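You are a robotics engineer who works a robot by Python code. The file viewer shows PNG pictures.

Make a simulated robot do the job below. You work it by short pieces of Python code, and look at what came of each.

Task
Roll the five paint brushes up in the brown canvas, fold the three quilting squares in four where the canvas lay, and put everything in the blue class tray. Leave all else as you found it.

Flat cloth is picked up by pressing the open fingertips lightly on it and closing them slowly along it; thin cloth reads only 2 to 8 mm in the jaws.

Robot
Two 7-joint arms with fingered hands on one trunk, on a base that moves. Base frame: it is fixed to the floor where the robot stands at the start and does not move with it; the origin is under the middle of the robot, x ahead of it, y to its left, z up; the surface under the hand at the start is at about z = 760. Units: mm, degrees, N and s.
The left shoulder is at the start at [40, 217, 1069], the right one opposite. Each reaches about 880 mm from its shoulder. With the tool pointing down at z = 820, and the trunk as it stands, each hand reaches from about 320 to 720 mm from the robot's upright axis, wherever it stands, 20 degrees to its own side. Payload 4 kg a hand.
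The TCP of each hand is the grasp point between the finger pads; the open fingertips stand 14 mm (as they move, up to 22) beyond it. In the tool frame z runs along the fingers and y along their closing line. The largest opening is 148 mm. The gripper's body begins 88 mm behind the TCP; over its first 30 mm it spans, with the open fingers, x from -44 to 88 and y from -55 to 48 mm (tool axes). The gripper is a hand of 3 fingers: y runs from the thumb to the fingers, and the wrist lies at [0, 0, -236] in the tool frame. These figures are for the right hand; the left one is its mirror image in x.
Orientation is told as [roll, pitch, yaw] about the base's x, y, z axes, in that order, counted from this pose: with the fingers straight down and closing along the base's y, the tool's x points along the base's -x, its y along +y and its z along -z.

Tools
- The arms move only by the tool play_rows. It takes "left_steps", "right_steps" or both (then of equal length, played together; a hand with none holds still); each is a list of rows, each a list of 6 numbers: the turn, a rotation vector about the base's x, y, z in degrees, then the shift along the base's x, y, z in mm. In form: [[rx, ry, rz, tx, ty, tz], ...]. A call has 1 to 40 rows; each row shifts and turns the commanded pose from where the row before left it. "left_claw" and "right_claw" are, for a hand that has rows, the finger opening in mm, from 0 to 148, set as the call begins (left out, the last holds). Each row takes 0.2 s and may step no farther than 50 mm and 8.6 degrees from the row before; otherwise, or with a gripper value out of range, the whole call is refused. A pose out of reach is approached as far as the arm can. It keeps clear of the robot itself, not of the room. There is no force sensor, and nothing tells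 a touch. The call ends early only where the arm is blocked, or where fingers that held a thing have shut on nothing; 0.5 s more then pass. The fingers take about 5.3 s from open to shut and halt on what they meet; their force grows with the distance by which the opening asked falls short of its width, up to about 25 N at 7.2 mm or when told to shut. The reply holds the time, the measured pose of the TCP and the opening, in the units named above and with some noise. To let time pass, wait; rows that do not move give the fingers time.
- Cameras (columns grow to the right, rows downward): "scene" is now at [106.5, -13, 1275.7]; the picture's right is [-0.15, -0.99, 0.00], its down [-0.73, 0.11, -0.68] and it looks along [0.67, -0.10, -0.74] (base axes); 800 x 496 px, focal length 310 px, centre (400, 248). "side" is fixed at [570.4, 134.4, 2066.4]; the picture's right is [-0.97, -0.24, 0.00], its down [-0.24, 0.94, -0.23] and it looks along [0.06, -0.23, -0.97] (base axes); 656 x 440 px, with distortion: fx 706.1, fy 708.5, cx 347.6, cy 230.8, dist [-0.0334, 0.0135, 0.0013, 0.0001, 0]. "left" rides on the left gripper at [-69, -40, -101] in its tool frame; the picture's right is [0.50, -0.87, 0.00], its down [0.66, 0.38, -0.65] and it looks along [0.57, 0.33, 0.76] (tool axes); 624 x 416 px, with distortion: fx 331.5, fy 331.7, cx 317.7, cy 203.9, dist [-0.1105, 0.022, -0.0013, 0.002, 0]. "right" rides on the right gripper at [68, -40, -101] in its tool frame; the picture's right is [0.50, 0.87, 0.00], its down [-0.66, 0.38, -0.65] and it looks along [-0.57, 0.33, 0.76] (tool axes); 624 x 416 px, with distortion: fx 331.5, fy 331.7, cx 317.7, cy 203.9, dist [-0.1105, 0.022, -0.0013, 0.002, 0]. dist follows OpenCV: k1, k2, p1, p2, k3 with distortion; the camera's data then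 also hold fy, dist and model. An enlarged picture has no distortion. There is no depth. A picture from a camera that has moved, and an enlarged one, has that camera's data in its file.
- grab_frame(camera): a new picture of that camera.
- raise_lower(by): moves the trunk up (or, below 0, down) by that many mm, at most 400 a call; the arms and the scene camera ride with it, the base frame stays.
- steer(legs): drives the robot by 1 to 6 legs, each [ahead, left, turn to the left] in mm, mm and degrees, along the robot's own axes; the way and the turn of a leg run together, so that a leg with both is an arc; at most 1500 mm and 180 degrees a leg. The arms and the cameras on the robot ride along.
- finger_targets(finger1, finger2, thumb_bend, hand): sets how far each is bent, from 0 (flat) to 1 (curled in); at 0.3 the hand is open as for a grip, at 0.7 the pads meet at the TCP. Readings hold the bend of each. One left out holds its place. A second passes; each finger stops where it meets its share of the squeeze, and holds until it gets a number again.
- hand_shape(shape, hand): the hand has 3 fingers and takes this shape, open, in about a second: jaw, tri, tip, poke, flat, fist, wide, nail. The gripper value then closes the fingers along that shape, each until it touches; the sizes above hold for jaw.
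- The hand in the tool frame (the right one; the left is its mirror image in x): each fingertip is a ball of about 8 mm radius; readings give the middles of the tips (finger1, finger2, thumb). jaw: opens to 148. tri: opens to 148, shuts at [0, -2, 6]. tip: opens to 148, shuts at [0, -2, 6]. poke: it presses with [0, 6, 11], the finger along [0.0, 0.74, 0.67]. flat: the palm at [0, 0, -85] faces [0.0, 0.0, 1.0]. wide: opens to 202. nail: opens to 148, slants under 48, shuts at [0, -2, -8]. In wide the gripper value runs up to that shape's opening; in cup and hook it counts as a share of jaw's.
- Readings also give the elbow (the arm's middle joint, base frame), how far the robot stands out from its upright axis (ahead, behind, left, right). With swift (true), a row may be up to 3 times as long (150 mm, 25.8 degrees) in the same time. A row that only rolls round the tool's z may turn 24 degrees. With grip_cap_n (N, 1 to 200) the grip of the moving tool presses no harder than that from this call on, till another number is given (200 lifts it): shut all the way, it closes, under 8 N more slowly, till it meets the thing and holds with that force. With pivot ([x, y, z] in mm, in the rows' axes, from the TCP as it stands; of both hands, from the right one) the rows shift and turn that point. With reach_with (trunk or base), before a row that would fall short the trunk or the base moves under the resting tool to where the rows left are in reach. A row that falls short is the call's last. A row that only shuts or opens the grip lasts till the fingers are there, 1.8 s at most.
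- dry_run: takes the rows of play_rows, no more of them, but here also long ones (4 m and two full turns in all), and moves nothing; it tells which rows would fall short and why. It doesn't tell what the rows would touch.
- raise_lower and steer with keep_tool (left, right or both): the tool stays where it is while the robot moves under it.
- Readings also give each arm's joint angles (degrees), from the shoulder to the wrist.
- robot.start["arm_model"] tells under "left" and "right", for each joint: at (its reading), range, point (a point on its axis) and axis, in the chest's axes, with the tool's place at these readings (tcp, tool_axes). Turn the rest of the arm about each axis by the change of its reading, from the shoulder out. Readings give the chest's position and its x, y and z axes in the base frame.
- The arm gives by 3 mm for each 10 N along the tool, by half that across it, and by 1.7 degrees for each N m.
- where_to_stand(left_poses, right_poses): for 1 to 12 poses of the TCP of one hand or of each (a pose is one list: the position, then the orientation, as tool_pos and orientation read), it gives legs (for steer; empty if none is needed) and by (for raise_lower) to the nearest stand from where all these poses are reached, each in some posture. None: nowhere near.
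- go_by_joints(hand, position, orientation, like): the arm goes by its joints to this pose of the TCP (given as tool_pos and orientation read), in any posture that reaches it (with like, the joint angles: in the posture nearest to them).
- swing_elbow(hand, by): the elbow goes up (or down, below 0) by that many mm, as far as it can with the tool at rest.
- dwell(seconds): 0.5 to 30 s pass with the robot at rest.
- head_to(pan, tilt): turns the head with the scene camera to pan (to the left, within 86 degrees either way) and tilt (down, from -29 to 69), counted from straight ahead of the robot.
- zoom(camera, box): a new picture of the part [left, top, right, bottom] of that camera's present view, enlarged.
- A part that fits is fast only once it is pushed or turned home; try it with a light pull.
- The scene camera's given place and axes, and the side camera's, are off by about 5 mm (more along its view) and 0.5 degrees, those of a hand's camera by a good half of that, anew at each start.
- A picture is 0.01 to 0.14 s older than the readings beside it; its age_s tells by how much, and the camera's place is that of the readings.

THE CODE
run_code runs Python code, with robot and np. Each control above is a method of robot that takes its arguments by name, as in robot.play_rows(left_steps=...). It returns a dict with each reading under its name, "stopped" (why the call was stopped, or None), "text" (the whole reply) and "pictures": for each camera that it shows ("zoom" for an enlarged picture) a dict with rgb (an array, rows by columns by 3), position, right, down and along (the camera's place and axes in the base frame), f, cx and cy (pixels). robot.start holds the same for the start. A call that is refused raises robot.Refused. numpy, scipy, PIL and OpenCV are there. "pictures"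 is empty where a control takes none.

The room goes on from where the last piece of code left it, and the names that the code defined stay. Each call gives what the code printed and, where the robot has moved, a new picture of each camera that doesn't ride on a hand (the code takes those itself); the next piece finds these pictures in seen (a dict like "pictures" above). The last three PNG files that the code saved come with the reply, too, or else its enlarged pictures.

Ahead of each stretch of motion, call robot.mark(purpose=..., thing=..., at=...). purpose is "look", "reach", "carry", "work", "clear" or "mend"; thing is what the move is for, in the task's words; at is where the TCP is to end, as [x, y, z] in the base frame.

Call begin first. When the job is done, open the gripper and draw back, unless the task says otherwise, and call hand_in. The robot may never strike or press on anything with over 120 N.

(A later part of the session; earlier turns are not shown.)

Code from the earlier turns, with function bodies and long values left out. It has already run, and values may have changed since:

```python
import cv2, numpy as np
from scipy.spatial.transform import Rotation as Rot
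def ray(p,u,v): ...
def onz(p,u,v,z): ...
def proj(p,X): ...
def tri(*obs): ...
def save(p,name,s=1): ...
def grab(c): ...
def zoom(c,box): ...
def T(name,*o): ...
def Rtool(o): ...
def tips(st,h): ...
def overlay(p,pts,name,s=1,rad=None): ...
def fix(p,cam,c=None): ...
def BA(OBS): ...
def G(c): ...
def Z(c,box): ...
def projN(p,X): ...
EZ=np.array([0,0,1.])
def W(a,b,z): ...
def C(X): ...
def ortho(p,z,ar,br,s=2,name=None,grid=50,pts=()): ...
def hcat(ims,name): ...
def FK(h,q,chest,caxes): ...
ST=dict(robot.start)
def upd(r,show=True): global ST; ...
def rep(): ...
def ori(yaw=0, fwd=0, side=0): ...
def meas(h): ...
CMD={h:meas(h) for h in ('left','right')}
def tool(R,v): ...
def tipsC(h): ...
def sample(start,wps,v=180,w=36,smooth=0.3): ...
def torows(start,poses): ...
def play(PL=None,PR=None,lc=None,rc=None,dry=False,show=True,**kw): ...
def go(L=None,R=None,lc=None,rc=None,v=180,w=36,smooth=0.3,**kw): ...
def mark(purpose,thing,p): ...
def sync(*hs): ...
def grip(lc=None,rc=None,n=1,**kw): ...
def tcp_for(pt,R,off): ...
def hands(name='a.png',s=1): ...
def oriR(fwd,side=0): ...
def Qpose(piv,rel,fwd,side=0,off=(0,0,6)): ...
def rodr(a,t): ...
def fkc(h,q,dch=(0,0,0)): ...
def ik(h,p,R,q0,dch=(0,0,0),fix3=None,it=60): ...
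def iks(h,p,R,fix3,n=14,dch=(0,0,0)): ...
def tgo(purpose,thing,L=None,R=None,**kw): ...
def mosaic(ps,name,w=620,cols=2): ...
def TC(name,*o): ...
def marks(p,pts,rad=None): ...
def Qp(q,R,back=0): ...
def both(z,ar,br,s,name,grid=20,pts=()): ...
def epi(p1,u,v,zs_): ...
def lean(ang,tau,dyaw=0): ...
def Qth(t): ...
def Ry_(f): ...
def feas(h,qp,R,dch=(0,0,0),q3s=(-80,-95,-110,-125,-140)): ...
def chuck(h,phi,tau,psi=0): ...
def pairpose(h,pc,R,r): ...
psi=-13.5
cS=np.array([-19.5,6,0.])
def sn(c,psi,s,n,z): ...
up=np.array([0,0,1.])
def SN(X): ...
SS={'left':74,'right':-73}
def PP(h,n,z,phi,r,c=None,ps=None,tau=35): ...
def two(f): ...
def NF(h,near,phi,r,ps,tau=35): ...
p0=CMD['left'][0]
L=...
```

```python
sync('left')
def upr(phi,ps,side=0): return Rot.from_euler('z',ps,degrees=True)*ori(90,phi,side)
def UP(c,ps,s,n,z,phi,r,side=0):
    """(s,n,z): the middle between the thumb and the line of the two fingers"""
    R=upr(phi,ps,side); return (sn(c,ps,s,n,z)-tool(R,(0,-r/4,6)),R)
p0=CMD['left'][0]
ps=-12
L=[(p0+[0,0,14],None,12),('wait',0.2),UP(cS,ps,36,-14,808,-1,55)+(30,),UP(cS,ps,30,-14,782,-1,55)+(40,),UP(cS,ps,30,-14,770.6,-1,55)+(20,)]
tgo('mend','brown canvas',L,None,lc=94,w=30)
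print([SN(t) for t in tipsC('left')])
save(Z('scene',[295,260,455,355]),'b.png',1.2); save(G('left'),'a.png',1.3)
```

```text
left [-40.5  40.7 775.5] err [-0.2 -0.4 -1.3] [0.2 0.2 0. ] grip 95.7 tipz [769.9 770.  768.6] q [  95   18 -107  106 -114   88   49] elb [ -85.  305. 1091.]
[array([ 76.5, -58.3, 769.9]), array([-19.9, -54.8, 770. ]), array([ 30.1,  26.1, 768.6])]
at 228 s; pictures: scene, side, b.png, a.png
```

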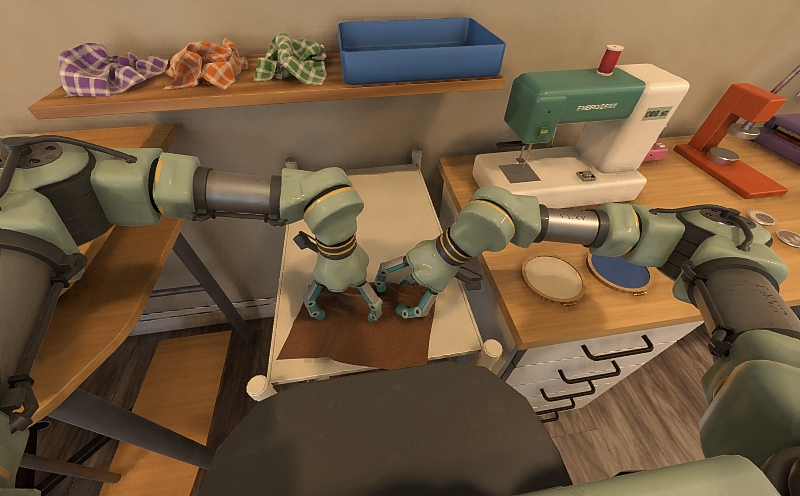

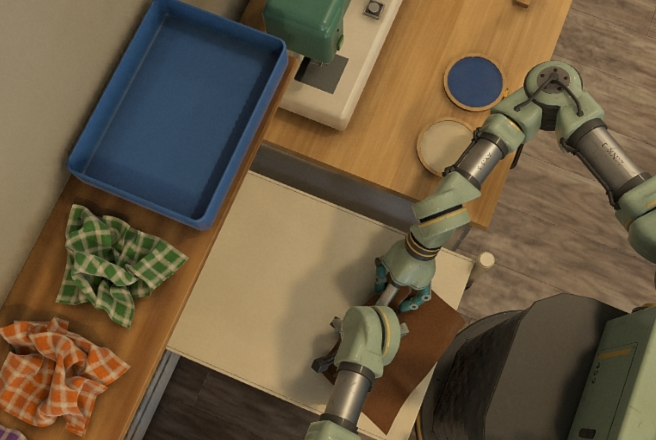

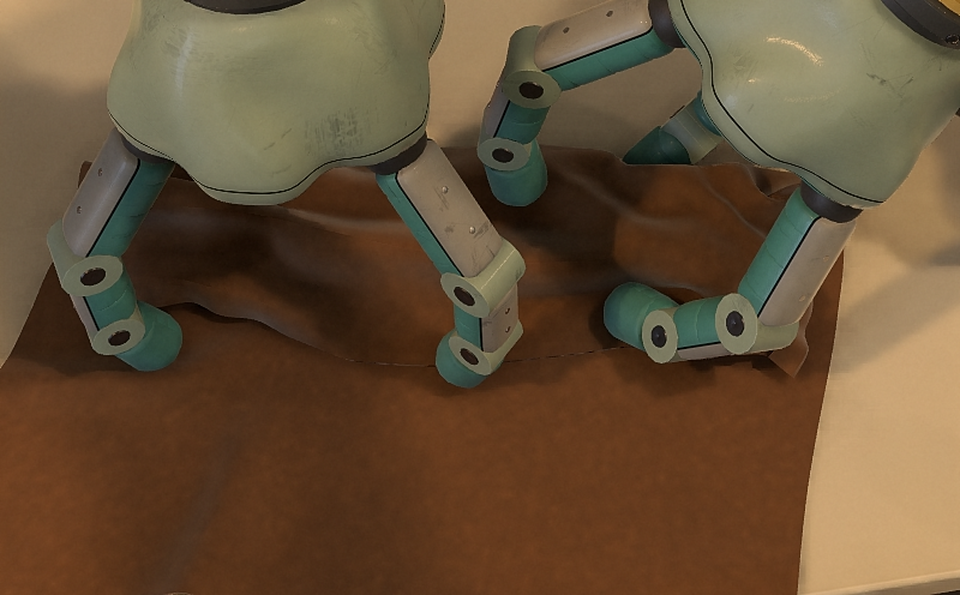

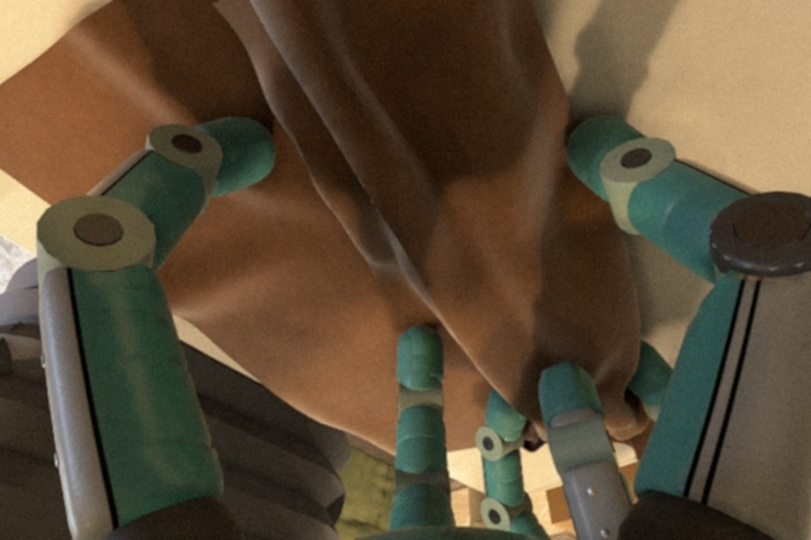

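```python
tgo('work','brown canvas',[(CMD['left'][0]+[0,0,0.3],None,5),('wait',1.4)],None,lc=62,smooth=0.1)
print([SN(t) for t in tipsC('left')],[SN(t) for t in tipsC('right')])
save(Z('scene',[295,260,455,355]),'b.png',1.2); mosaic([G('left'),G('right')],'a.png')
```

```text
left [-40.3  40.7 776.2] err [ 0.  -0.4 -0.9] [0.2 0.1 0.1] grip 48.6 tipz [772.  769.6 769.7] q [  95   18 -107  106 -114   88   49] elb [ -85.  305. 1092.]
[array([ 52.2, -45.2, 772. ]), array([  3.7, -42.7, 769.6]), array([ 30.1,   4.4, 769.7])] [array([-70.1, -36.9, 772. ]), array([-32. ,  -8. , 797.3]), array([-68.9,  15.7, 770.1])]
at 232 s; pictures: scene, side, b.png, a.png
```

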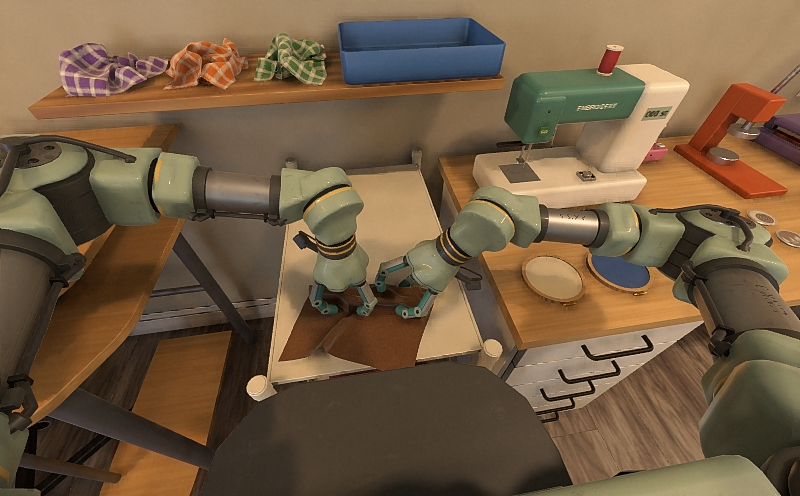

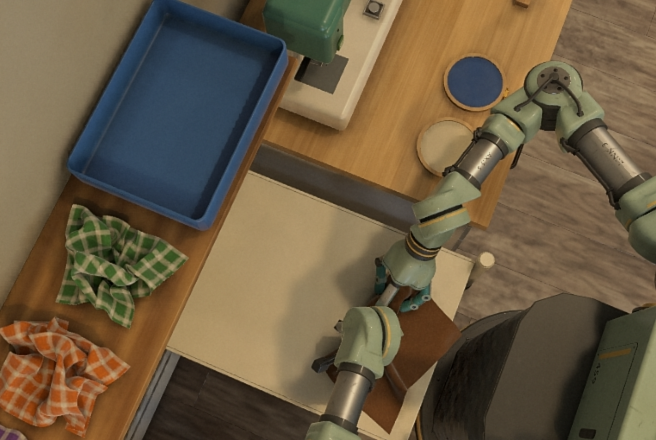

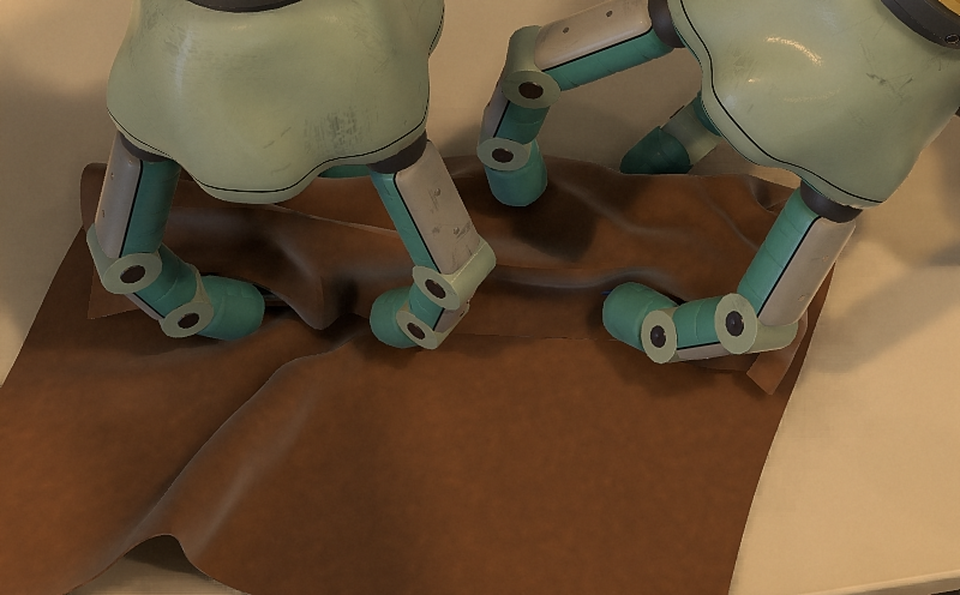

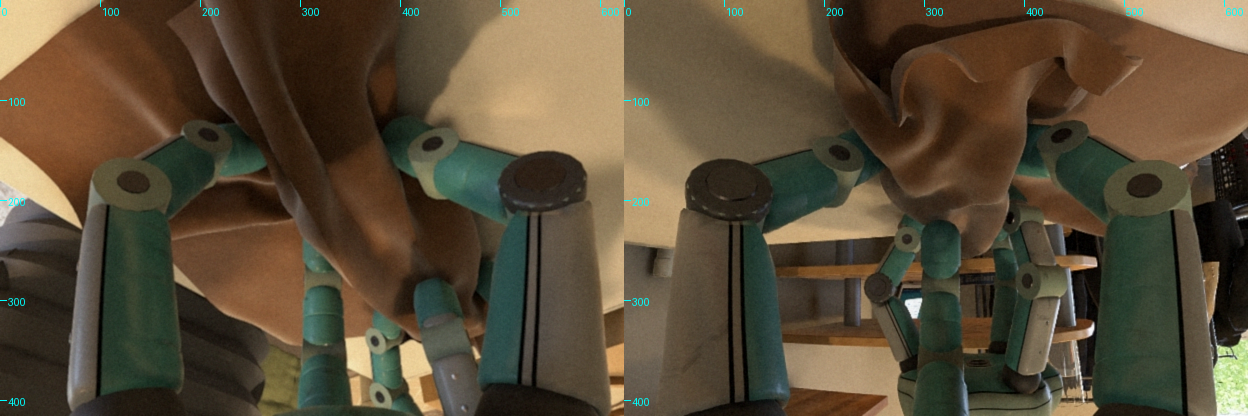

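```python
sync()
def rigid(pose,piv,Rm,newpiv):
    return (np.array(newpiv,float)+Rm.apply(pose[0]-piv),Rm*pose[1])
def Rz(a): return Rot.from_euler('z',a,degrees=True)
piv=sn(cS,psi,0,-42,771); print(piv)
def stage(h,phi,yaw,np_): return rigid(CMD[h],piv,Rz(yaw)*Ry_(phi)*Rz(8.3),np_)
def path(h): return [stage(h,8,-8.3,piv+[0,0,2.5]),stage(h,26,-2,[-12,0,774]),stage(h,31,-2,[-12,0,771])]
tgo('work','brown canvas',path('left'),path('right'),v=35,w=15)
print(tipsC('left'),tipsC('right'))
mosaic([G('left'),G('right')],'a.png'); both(775,(-170,70),(-160,160),2.2,'c.png')
```

```text
[-60.3  15.8 771. ]
left [ -0.4  26.7 784.7] err [-0.6 -0.5  0.9] [-0.3 -0.   0.2] grip 62.0 tipz [770.9 770.5 798.8] q [  97   15 -114  121 -154   92   82] elb [ -82.  286. 1100.]
right [  2.6 -63.6 798.3] err [-0.4 -0.1  1.9] [-0.3  0.3  0.1] grip 61.2 tipz [768.8 815.  799.4] q [  69   47  -85  128 -151   60  101] elb [-186. -462.  973.]
[[-10.9  62.6 770.9]
 [-16.4  -3.5 770.5]
 [ 35.8  23.2 798.8]] [[-20.  -71.2 768.8]
 [ -2.1 -27.5 815. ]
 [ 37.6 -79.9 799.4]]
at 238 s; pictures: scene, side, a.png, c.png
```

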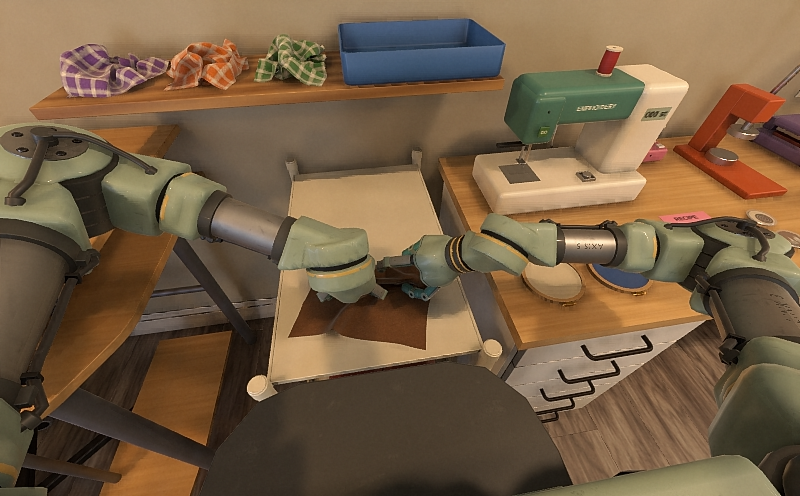

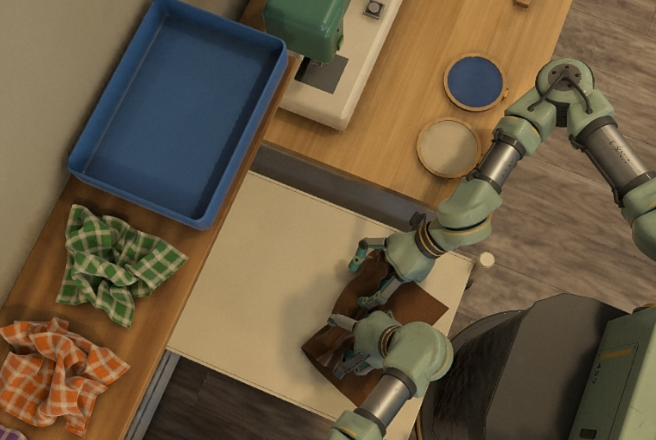

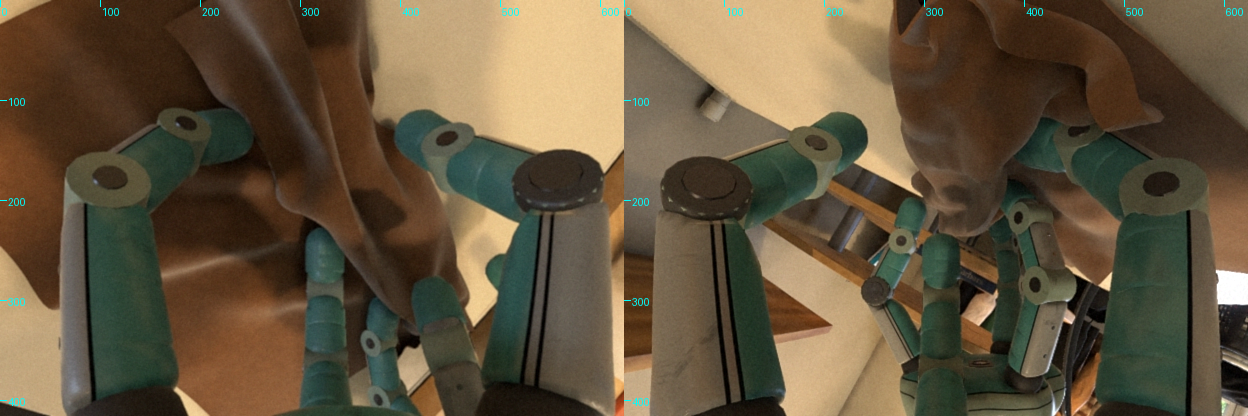

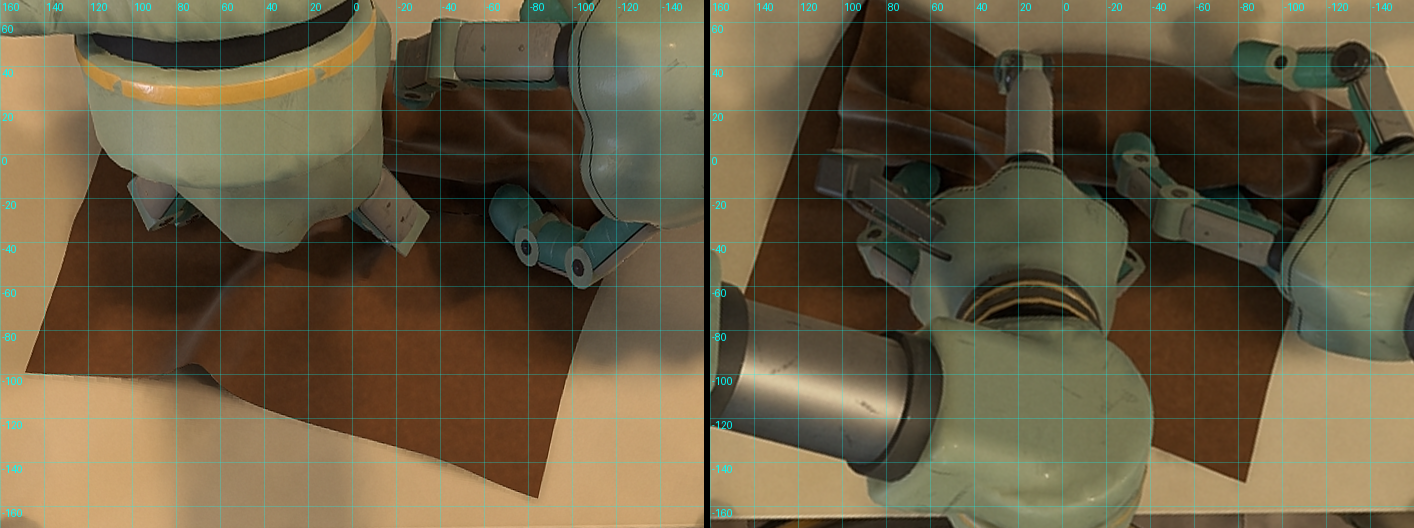

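```python
sync()
L=[(CMD['left'][0]+[-6,0,14],None,25),Qp((5,125,830),ori(88,0,-12))+(70,)]
Rr=[(CMD['right'][0]+[-6,0,14],None,25),Qp((5,-95,835),ori(86,0,8))+(50,)]
tgo('reach','brown canvas',L,Rr,w=32)
mosaic([G('left'),G('right')],'a.png'); both(772,(-170,90),(-160,160),2.2,'c.png'); save(Z('scene',[290,255,450,355]),'b.png',1.2)
```

```text
left [  5.2 127.9 833.7] err [ 0.2  1.6 -2.2] [ 0.1 -0.1 -0.1] grip 62.4 tipz [820.7 835.  828.2] q [  98   38 -103  106 -105   83   40] elb [-135.  417. 1108.]
right [  5.  -94.9 839.6] err [ 0.   0.9 -1.3] [-0.4  0.3  0.2] grip 61.9 tipz [828.5 838.1 832.9] q [  98   31 -100  104 -109   90   48] elb [-114. -380. 1107.]
at 241 s; pictures: scene, side, a.png, c.png, b.png
```

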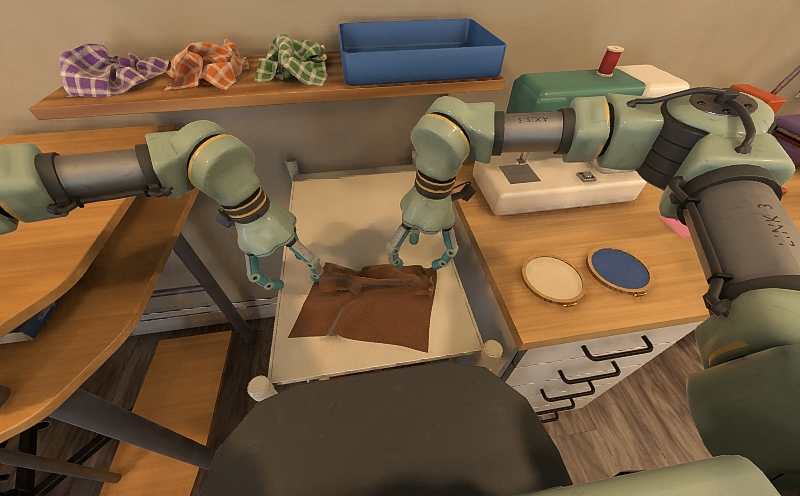

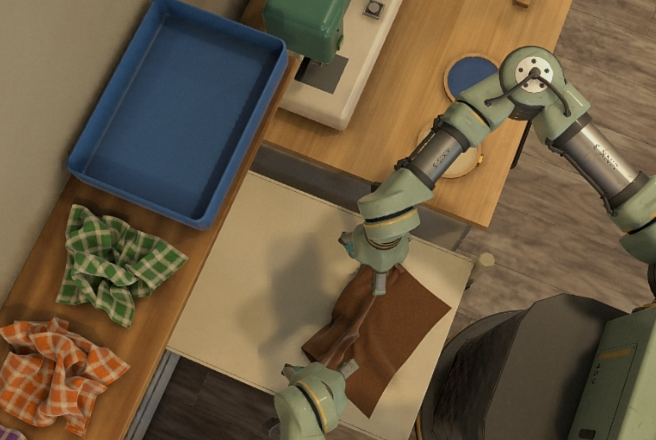

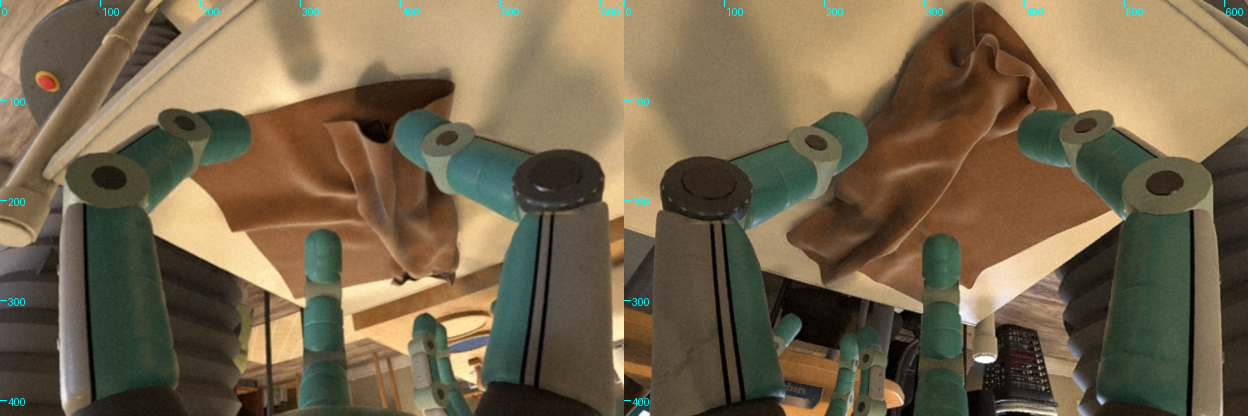

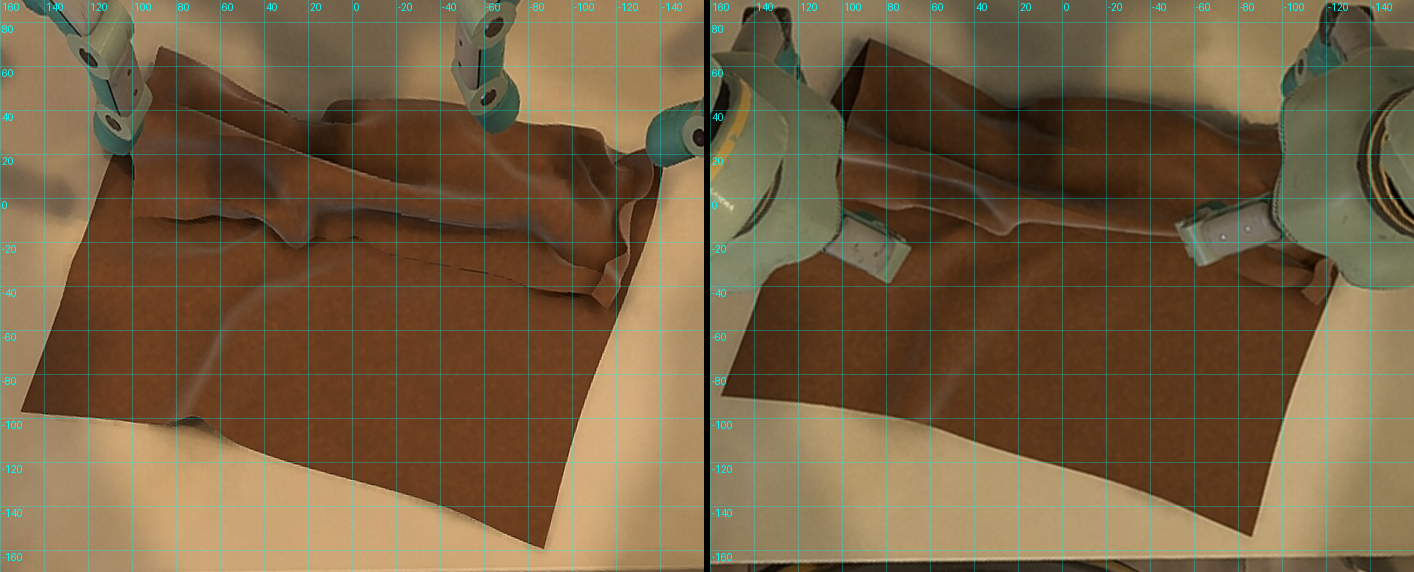

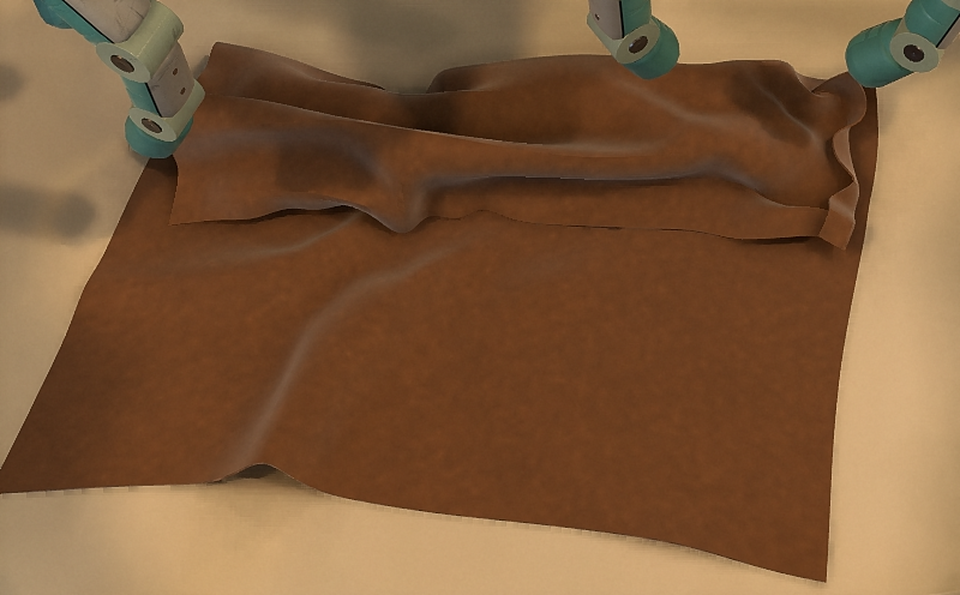

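```python
both(761,(-175,-60),(-120,180),2.5,'c.png',grid=10)
```

```text
at 241 s; pictures: c.png
```

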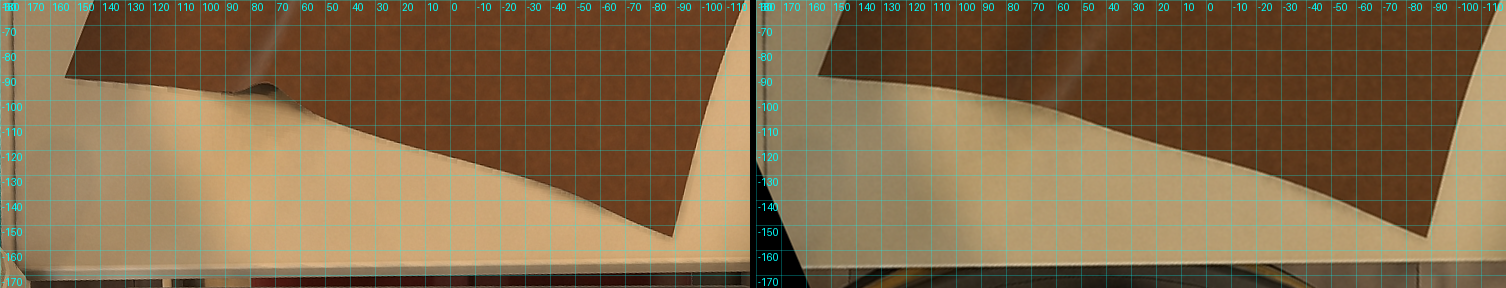

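```python
def dirv(a): return np.array([np.cos(np.radians(a)),np.sin(np.radians(a)),0])
def edgepose(mid,out,r,th,z,tilt=3.0):
    """two tips on the cloth about mid, the third one outside toward angle out; th: the thumb's angle"""
    u=dirv(out); R=Rot.from_rotvec(np.cross(u,EZ)*np.radians(tilt))*ori(th+90)
    ut=Rot.from_rotvec(np.cross(u,EZ)*np.radians(tilt)).apply(u)
    return Qp(np.array([mid[0],mid[1],z])+ut*r/2,R)
sync()
eL=edgepose((-88.5,123.5),175,26,55,768.5); eR=edgepose((-138,-62.5),156.4,26,36.4,767.3)
tgo('reach','brown canvas',[(eL[0]+20*up,eL[1],80),(eL[0]+5*up,None,40),(eL[0],None,15)],[(eR[0]+20*up,eR[1],90),(eR[0]+5*up,None,40),(eR[0],None,15)],lc=36,rc=36,grip_cap_n=200)
print(tipsC('left'),tipsC('right'))
mosaic([Z('left',[170,50,470,280]),Z('right',[170,50,470,280])],'a.png')
```

```text
left [-100.9  124.2  776.5] err [ 0.3 -0.5  1.3] [ 0.1 -0.1 -0.2] grip 36.4 tipz [771.8 769.8 769.7] q [  92   33 -104  124 -121   94  117] elb [-119.  394. 1074.]
right [-149.8  -57.4  775.3] err [-0.2 -0.   1.3] [-0.1 -0.2  0. ] grip 36.7 tipz [768.3 771.3 768.8] q [  94   22 -108  130 -121   87   45] elb [ -91. -326. 1087.]
[[-127.4  126.4  771.8]
 [ -90.9  101.1  769.8]
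 [ -85.8  145.9  769.7]] [[-147.8  -82.1  768.3]
 [-173.6  -47.1  771.3]
 [-129.7  -42.8  768.8]]
at 245 s; pictures: scene, side, a.png
```

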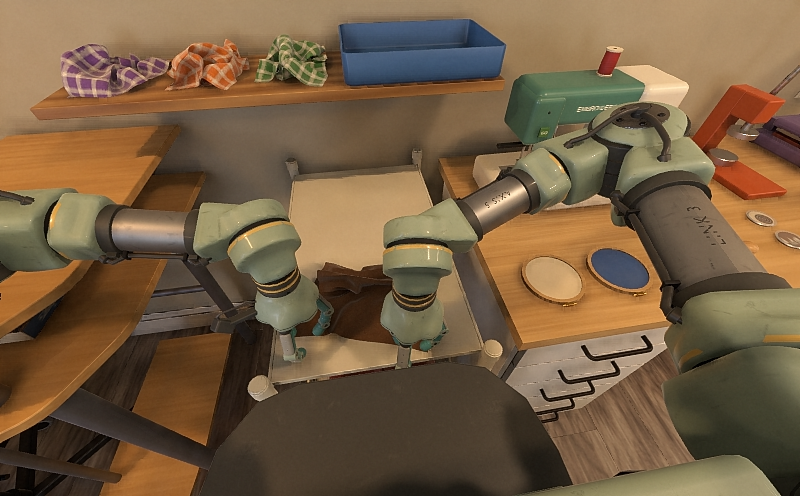

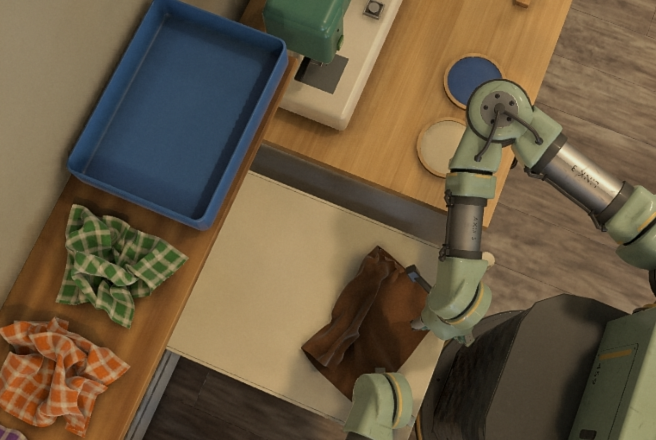

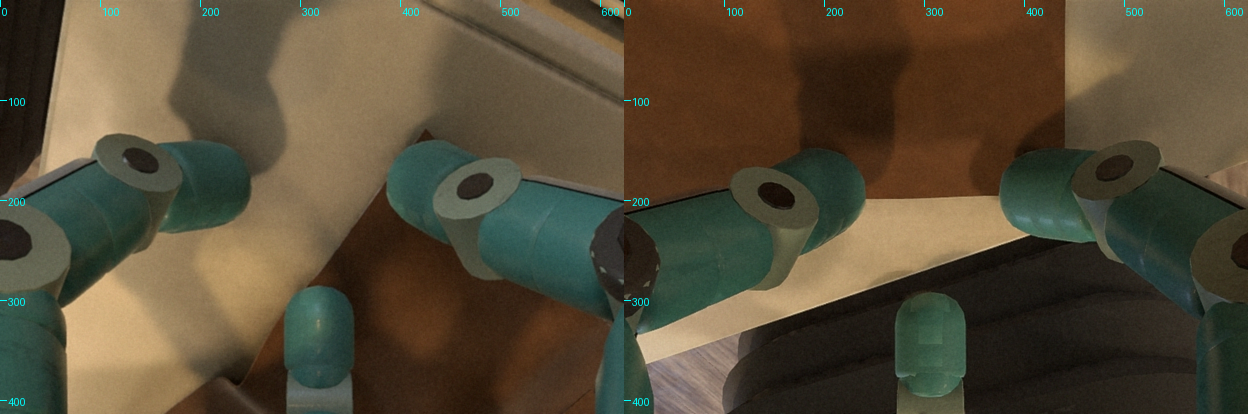

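```python
def comp(out,lat,inw=9,side=14): return -inw*dirv(out)+side*dirv(out+lat)
pL=CMD['left'][0]+comp(175,90)-0.3*up; pR=CMD['right'][0]+comp(156.4,-90)-0.3*up
tgo('work','brown canvas',[(pL,None,14),('wait',0.6)],[(pR,None,14),('wait',0.6)],lc=0,rc=0,smooth=0.05)
print(ST['left_fingertips'],ST['right_fingertips'])
m1=[Z('left',[200,70,440,260]),Z('right',[200,70,440,260])]
tgo('work','brown canvas',[(pL+[8,-2,28],None,35)],[(pR+[10,0,32],None,40)])
mosaic(m1+[Z('left',[170,50,470,280]),Z('right',[170,50,470,280])],'a.png')
```

```text
left [-92.9 109.3 776.7] err [ 0.4 -0.6  1.8] [ 0.2 -0.1 -0.1] grip 0.0 tipz [770.  770.5 770.1] q [  92   31 -104  121 -121   94  117] elb [-111.  379. 1073.]
right [-135.5  -48.3  775.8] err [ 0.2 -0.1  2.1] [-0.1 -0.1  0. ] grip 0.0 tipz [770.1 769.5 769.6] q [  94   21 -107  126 -119   87   42] elb [ -88. -319. 1088.]
[[-5.1, -1.1, 6.9], [3.8, -0.6, 6.0], [0.3, -9.5, 6.4]] [[6.0, 8.4, 5.7], [-5.5, 2.8, 6.6], [0.0, -5.5, 6.1]]
left [-85.7 107.3 803.4] err [-0.4 -0.6  0.5] [ 0.1  0.  -0.2] grip 0.0 tipz [796.4 797.7 797.6] q [  95   31 -102  120 -118   96  114] elb [-112.  378. 1090.]
right [-125.8  -48.6  805.4] err [-0.1 -0.4 -0.3] [-0.1  0.  -0.1] grip 0.0 tipz [801.9 798.6 799.6] q [  98   22 -105  125 -114   89   39] elb [ -92. -323. 1110.]
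at 250 s; pictures: scene, side, a.png
```

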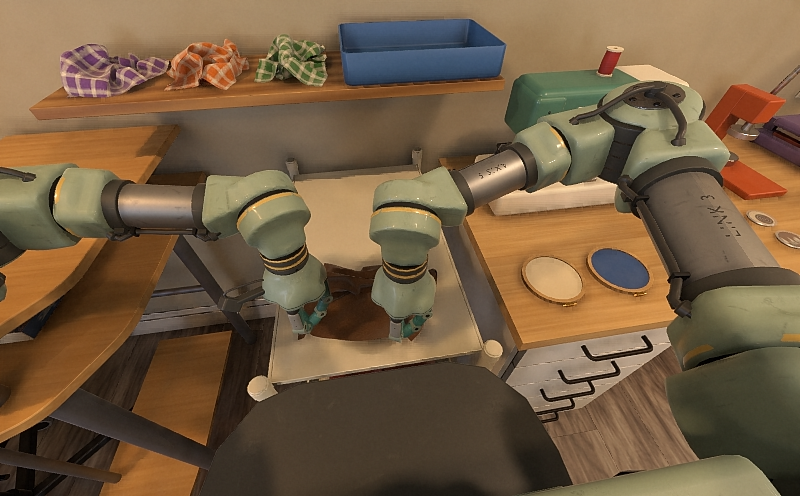

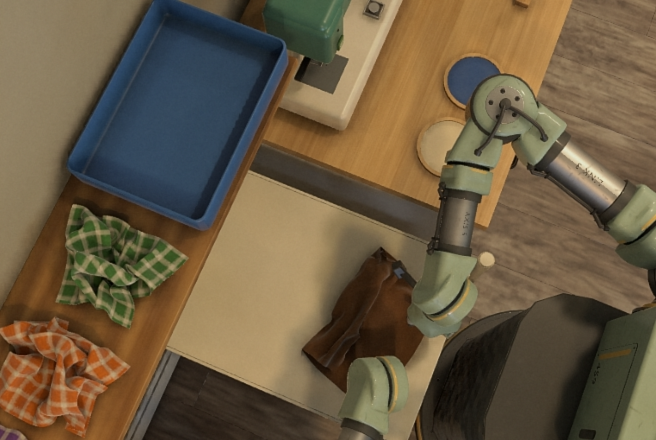

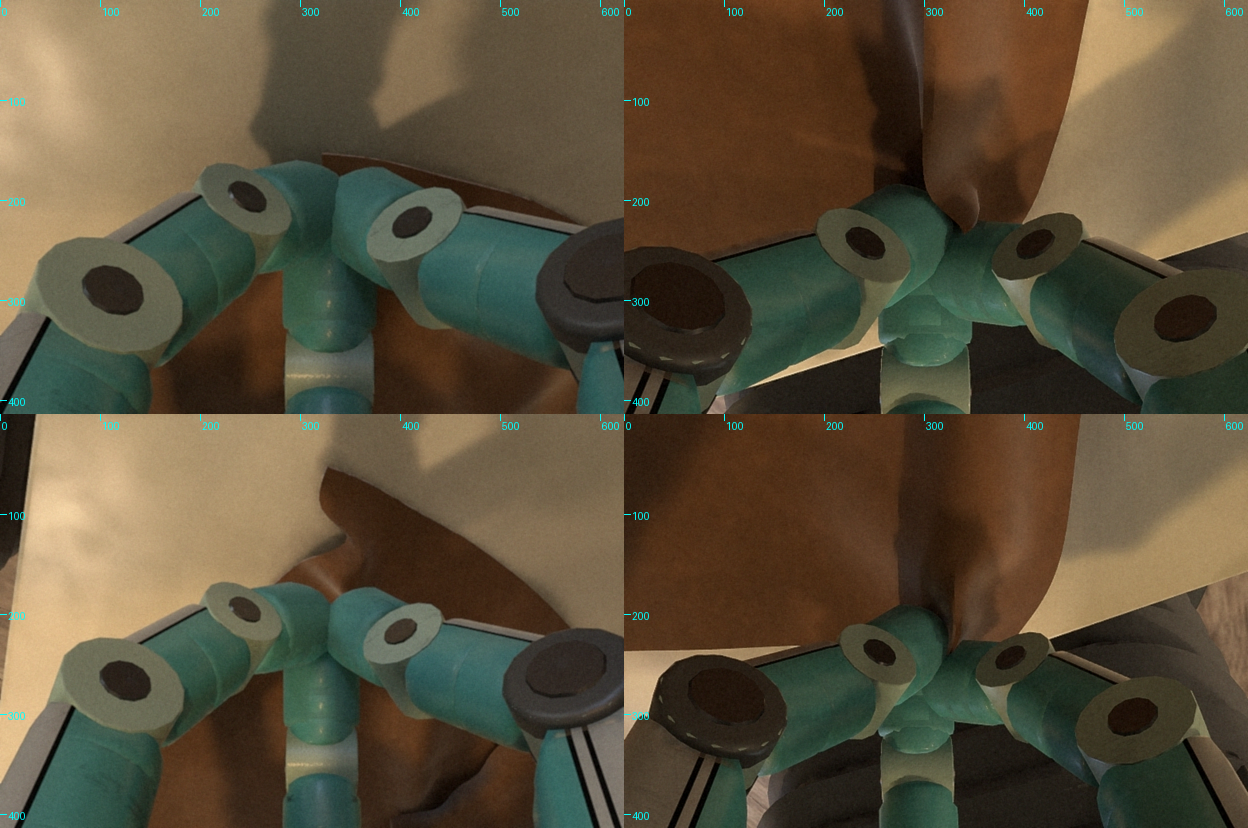

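```python
zl=Z('left',[250,50,420,190]); zs5=Z('scene',[280,300,350,350]); zd5=Z('side',[320,350,390,410]); zr=Z('right',[60,100,330,300])
mosaic([zl,zr],'a.png'); mosaic([zs5,zd5],'b.png'); print(tipsC('right'))
for u,v in [(325,104),(345,170),(300,165),(320,135)]: print(C(onz(G('left'),u,v,762)))
```

```text
[[-133.   -50.7  801.9]
 [-131.5  -42.2  798.6]
 [-122.5  -46.1  799.6]]
[-92.6 124.4 762. ]
[-67.8  96.7 762. ]
[-90.   89.1 762. ]
[-88.  109.2 762. ]
at 250 s; pictures: a.png, b.png
```

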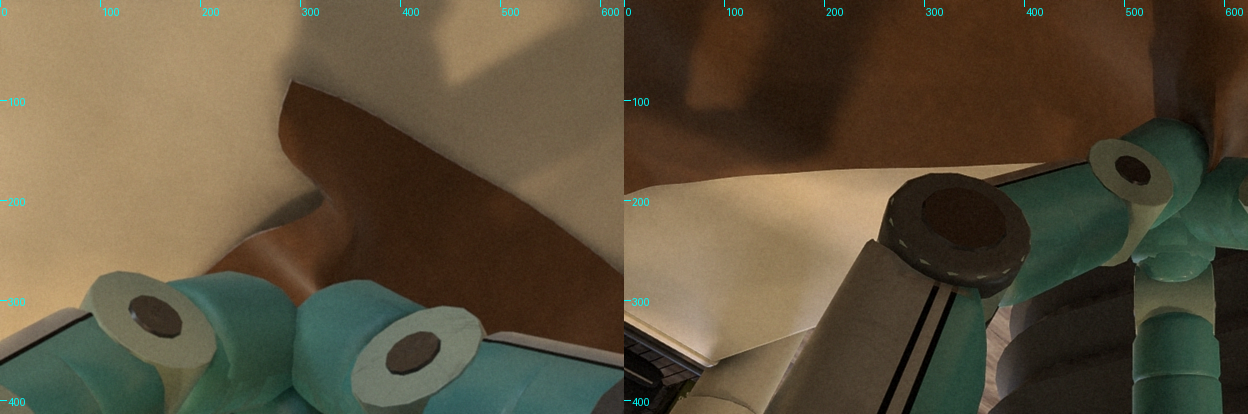

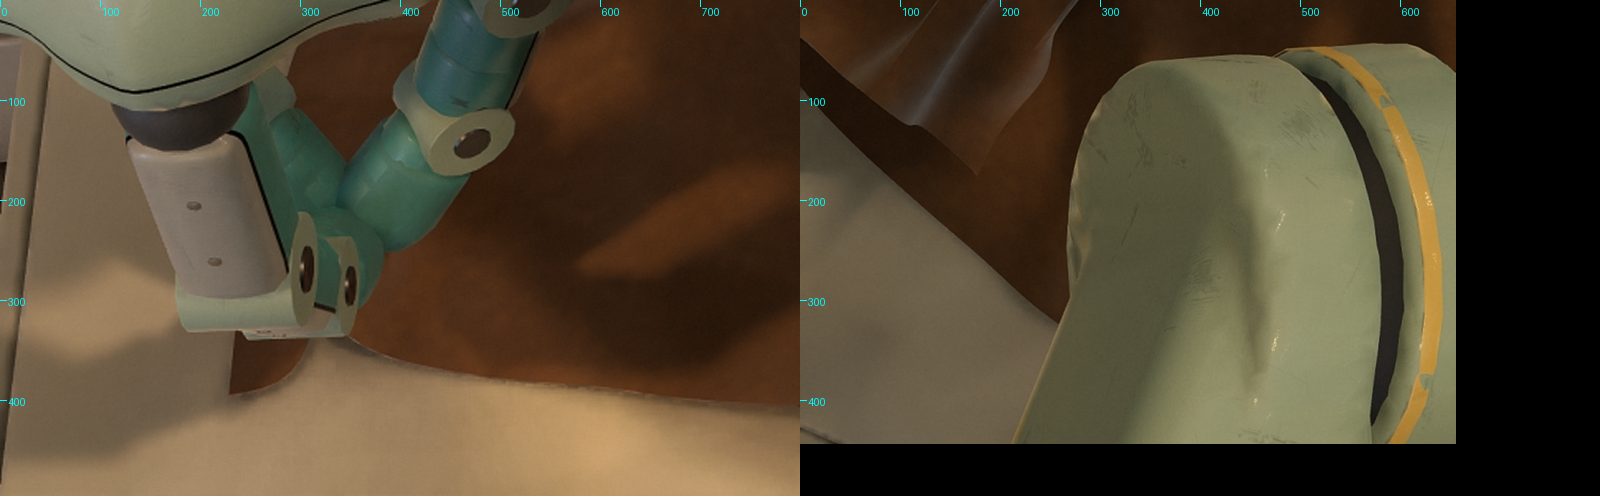

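```python
import inspect
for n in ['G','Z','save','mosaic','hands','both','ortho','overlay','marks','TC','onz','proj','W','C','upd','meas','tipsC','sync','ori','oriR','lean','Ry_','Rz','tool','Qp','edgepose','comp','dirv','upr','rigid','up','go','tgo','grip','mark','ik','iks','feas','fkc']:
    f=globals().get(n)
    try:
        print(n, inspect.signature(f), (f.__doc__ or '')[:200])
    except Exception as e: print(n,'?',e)
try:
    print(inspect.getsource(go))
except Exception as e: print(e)
print(CMD); print(meas('left'),meas('right')); print(tipsC('left'),tipsC('right'))
hands()
both(765,(-170,130),(-190,190),2.5,'top.png',grid=20)
```

```text
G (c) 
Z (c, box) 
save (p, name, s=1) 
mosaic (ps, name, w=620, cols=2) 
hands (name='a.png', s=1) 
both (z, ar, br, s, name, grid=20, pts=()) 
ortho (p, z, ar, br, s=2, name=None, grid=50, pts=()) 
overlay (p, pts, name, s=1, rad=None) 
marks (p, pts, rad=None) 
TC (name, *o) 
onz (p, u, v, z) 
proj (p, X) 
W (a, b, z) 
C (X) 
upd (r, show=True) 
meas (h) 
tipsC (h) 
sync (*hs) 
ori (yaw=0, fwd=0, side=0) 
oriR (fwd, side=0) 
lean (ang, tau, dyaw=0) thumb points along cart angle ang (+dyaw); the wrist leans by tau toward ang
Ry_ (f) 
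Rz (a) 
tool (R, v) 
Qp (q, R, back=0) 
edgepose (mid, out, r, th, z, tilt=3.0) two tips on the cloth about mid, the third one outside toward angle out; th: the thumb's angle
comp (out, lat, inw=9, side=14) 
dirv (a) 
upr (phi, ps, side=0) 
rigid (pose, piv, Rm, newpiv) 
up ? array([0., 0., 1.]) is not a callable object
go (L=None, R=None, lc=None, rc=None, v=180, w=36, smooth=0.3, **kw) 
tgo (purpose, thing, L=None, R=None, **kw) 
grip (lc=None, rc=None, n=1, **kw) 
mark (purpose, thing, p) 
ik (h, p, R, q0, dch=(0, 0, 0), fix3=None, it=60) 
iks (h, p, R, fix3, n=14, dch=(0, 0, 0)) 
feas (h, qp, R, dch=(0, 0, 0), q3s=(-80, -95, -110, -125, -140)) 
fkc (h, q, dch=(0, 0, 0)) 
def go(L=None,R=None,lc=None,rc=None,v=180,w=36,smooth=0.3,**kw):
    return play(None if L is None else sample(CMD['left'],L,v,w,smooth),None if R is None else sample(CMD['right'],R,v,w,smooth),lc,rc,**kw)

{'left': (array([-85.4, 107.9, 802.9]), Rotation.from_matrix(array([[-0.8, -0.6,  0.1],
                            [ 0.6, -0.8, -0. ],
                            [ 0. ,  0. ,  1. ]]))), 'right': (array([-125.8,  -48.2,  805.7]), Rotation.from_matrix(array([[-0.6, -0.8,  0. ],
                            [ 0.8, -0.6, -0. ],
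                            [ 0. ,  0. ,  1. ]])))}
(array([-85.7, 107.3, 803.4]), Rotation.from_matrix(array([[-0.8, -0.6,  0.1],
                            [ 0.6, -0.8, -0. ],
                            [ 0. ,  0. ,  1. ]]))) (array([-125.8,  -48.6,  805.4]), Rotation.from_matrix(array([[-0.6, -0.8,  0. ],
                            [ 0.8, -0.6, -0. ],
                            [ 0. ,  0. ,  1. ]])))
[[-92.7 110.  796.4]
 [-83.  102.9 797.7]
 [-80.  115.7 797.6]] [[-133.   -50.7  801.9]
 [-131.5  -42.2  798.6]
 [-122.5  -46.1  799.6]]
at 250 s; pictures: a.png, top.png
```

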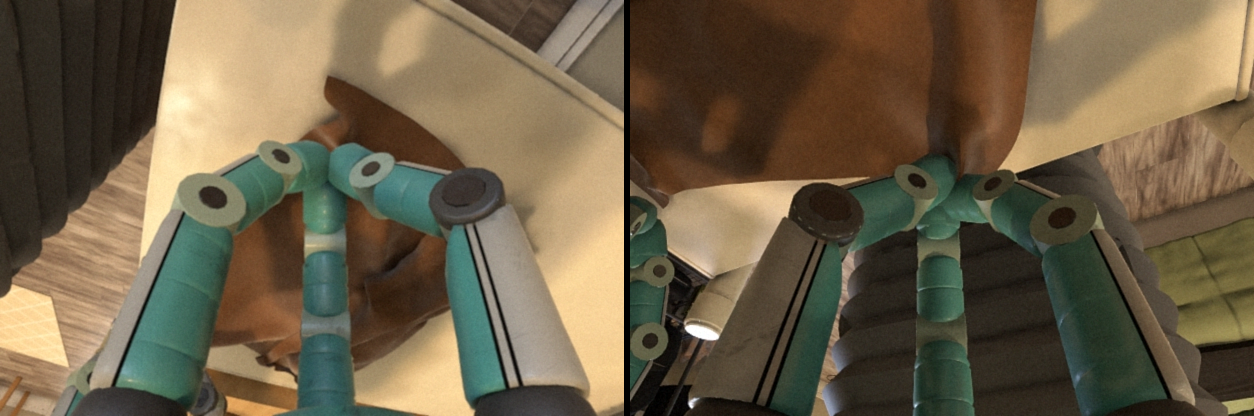

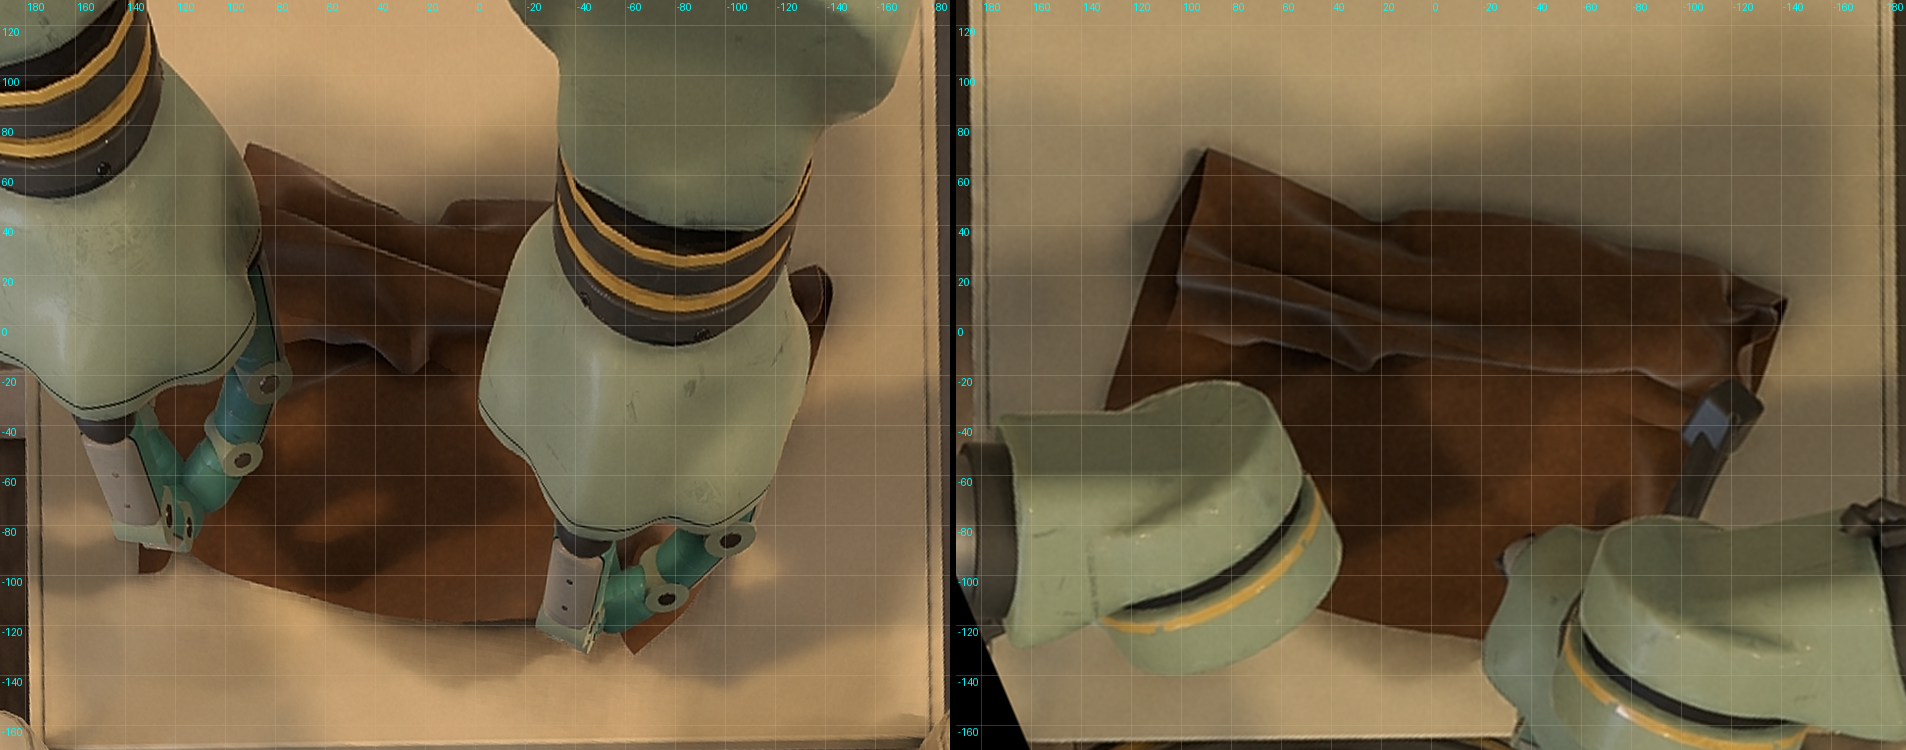

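```python
sc=G('scene')
u,v=proj(sc,W(-85,110,775))
print(u,v)
z1=Z('scene',[int(u-60),int(v-45),int(u+60),int(v+35)])
save(z1,'z1.png')
lf=G('left')
z2=Z('left',[240,50,440,200]); save(z2,'z2.png')
z3=Z('right',[220,80,440,240]); save(z3,'z3.png')
```

```text
311.0660935379514 327.7914130602337
at 250 s; pictures: z1.png, z2.png, z3.png
```

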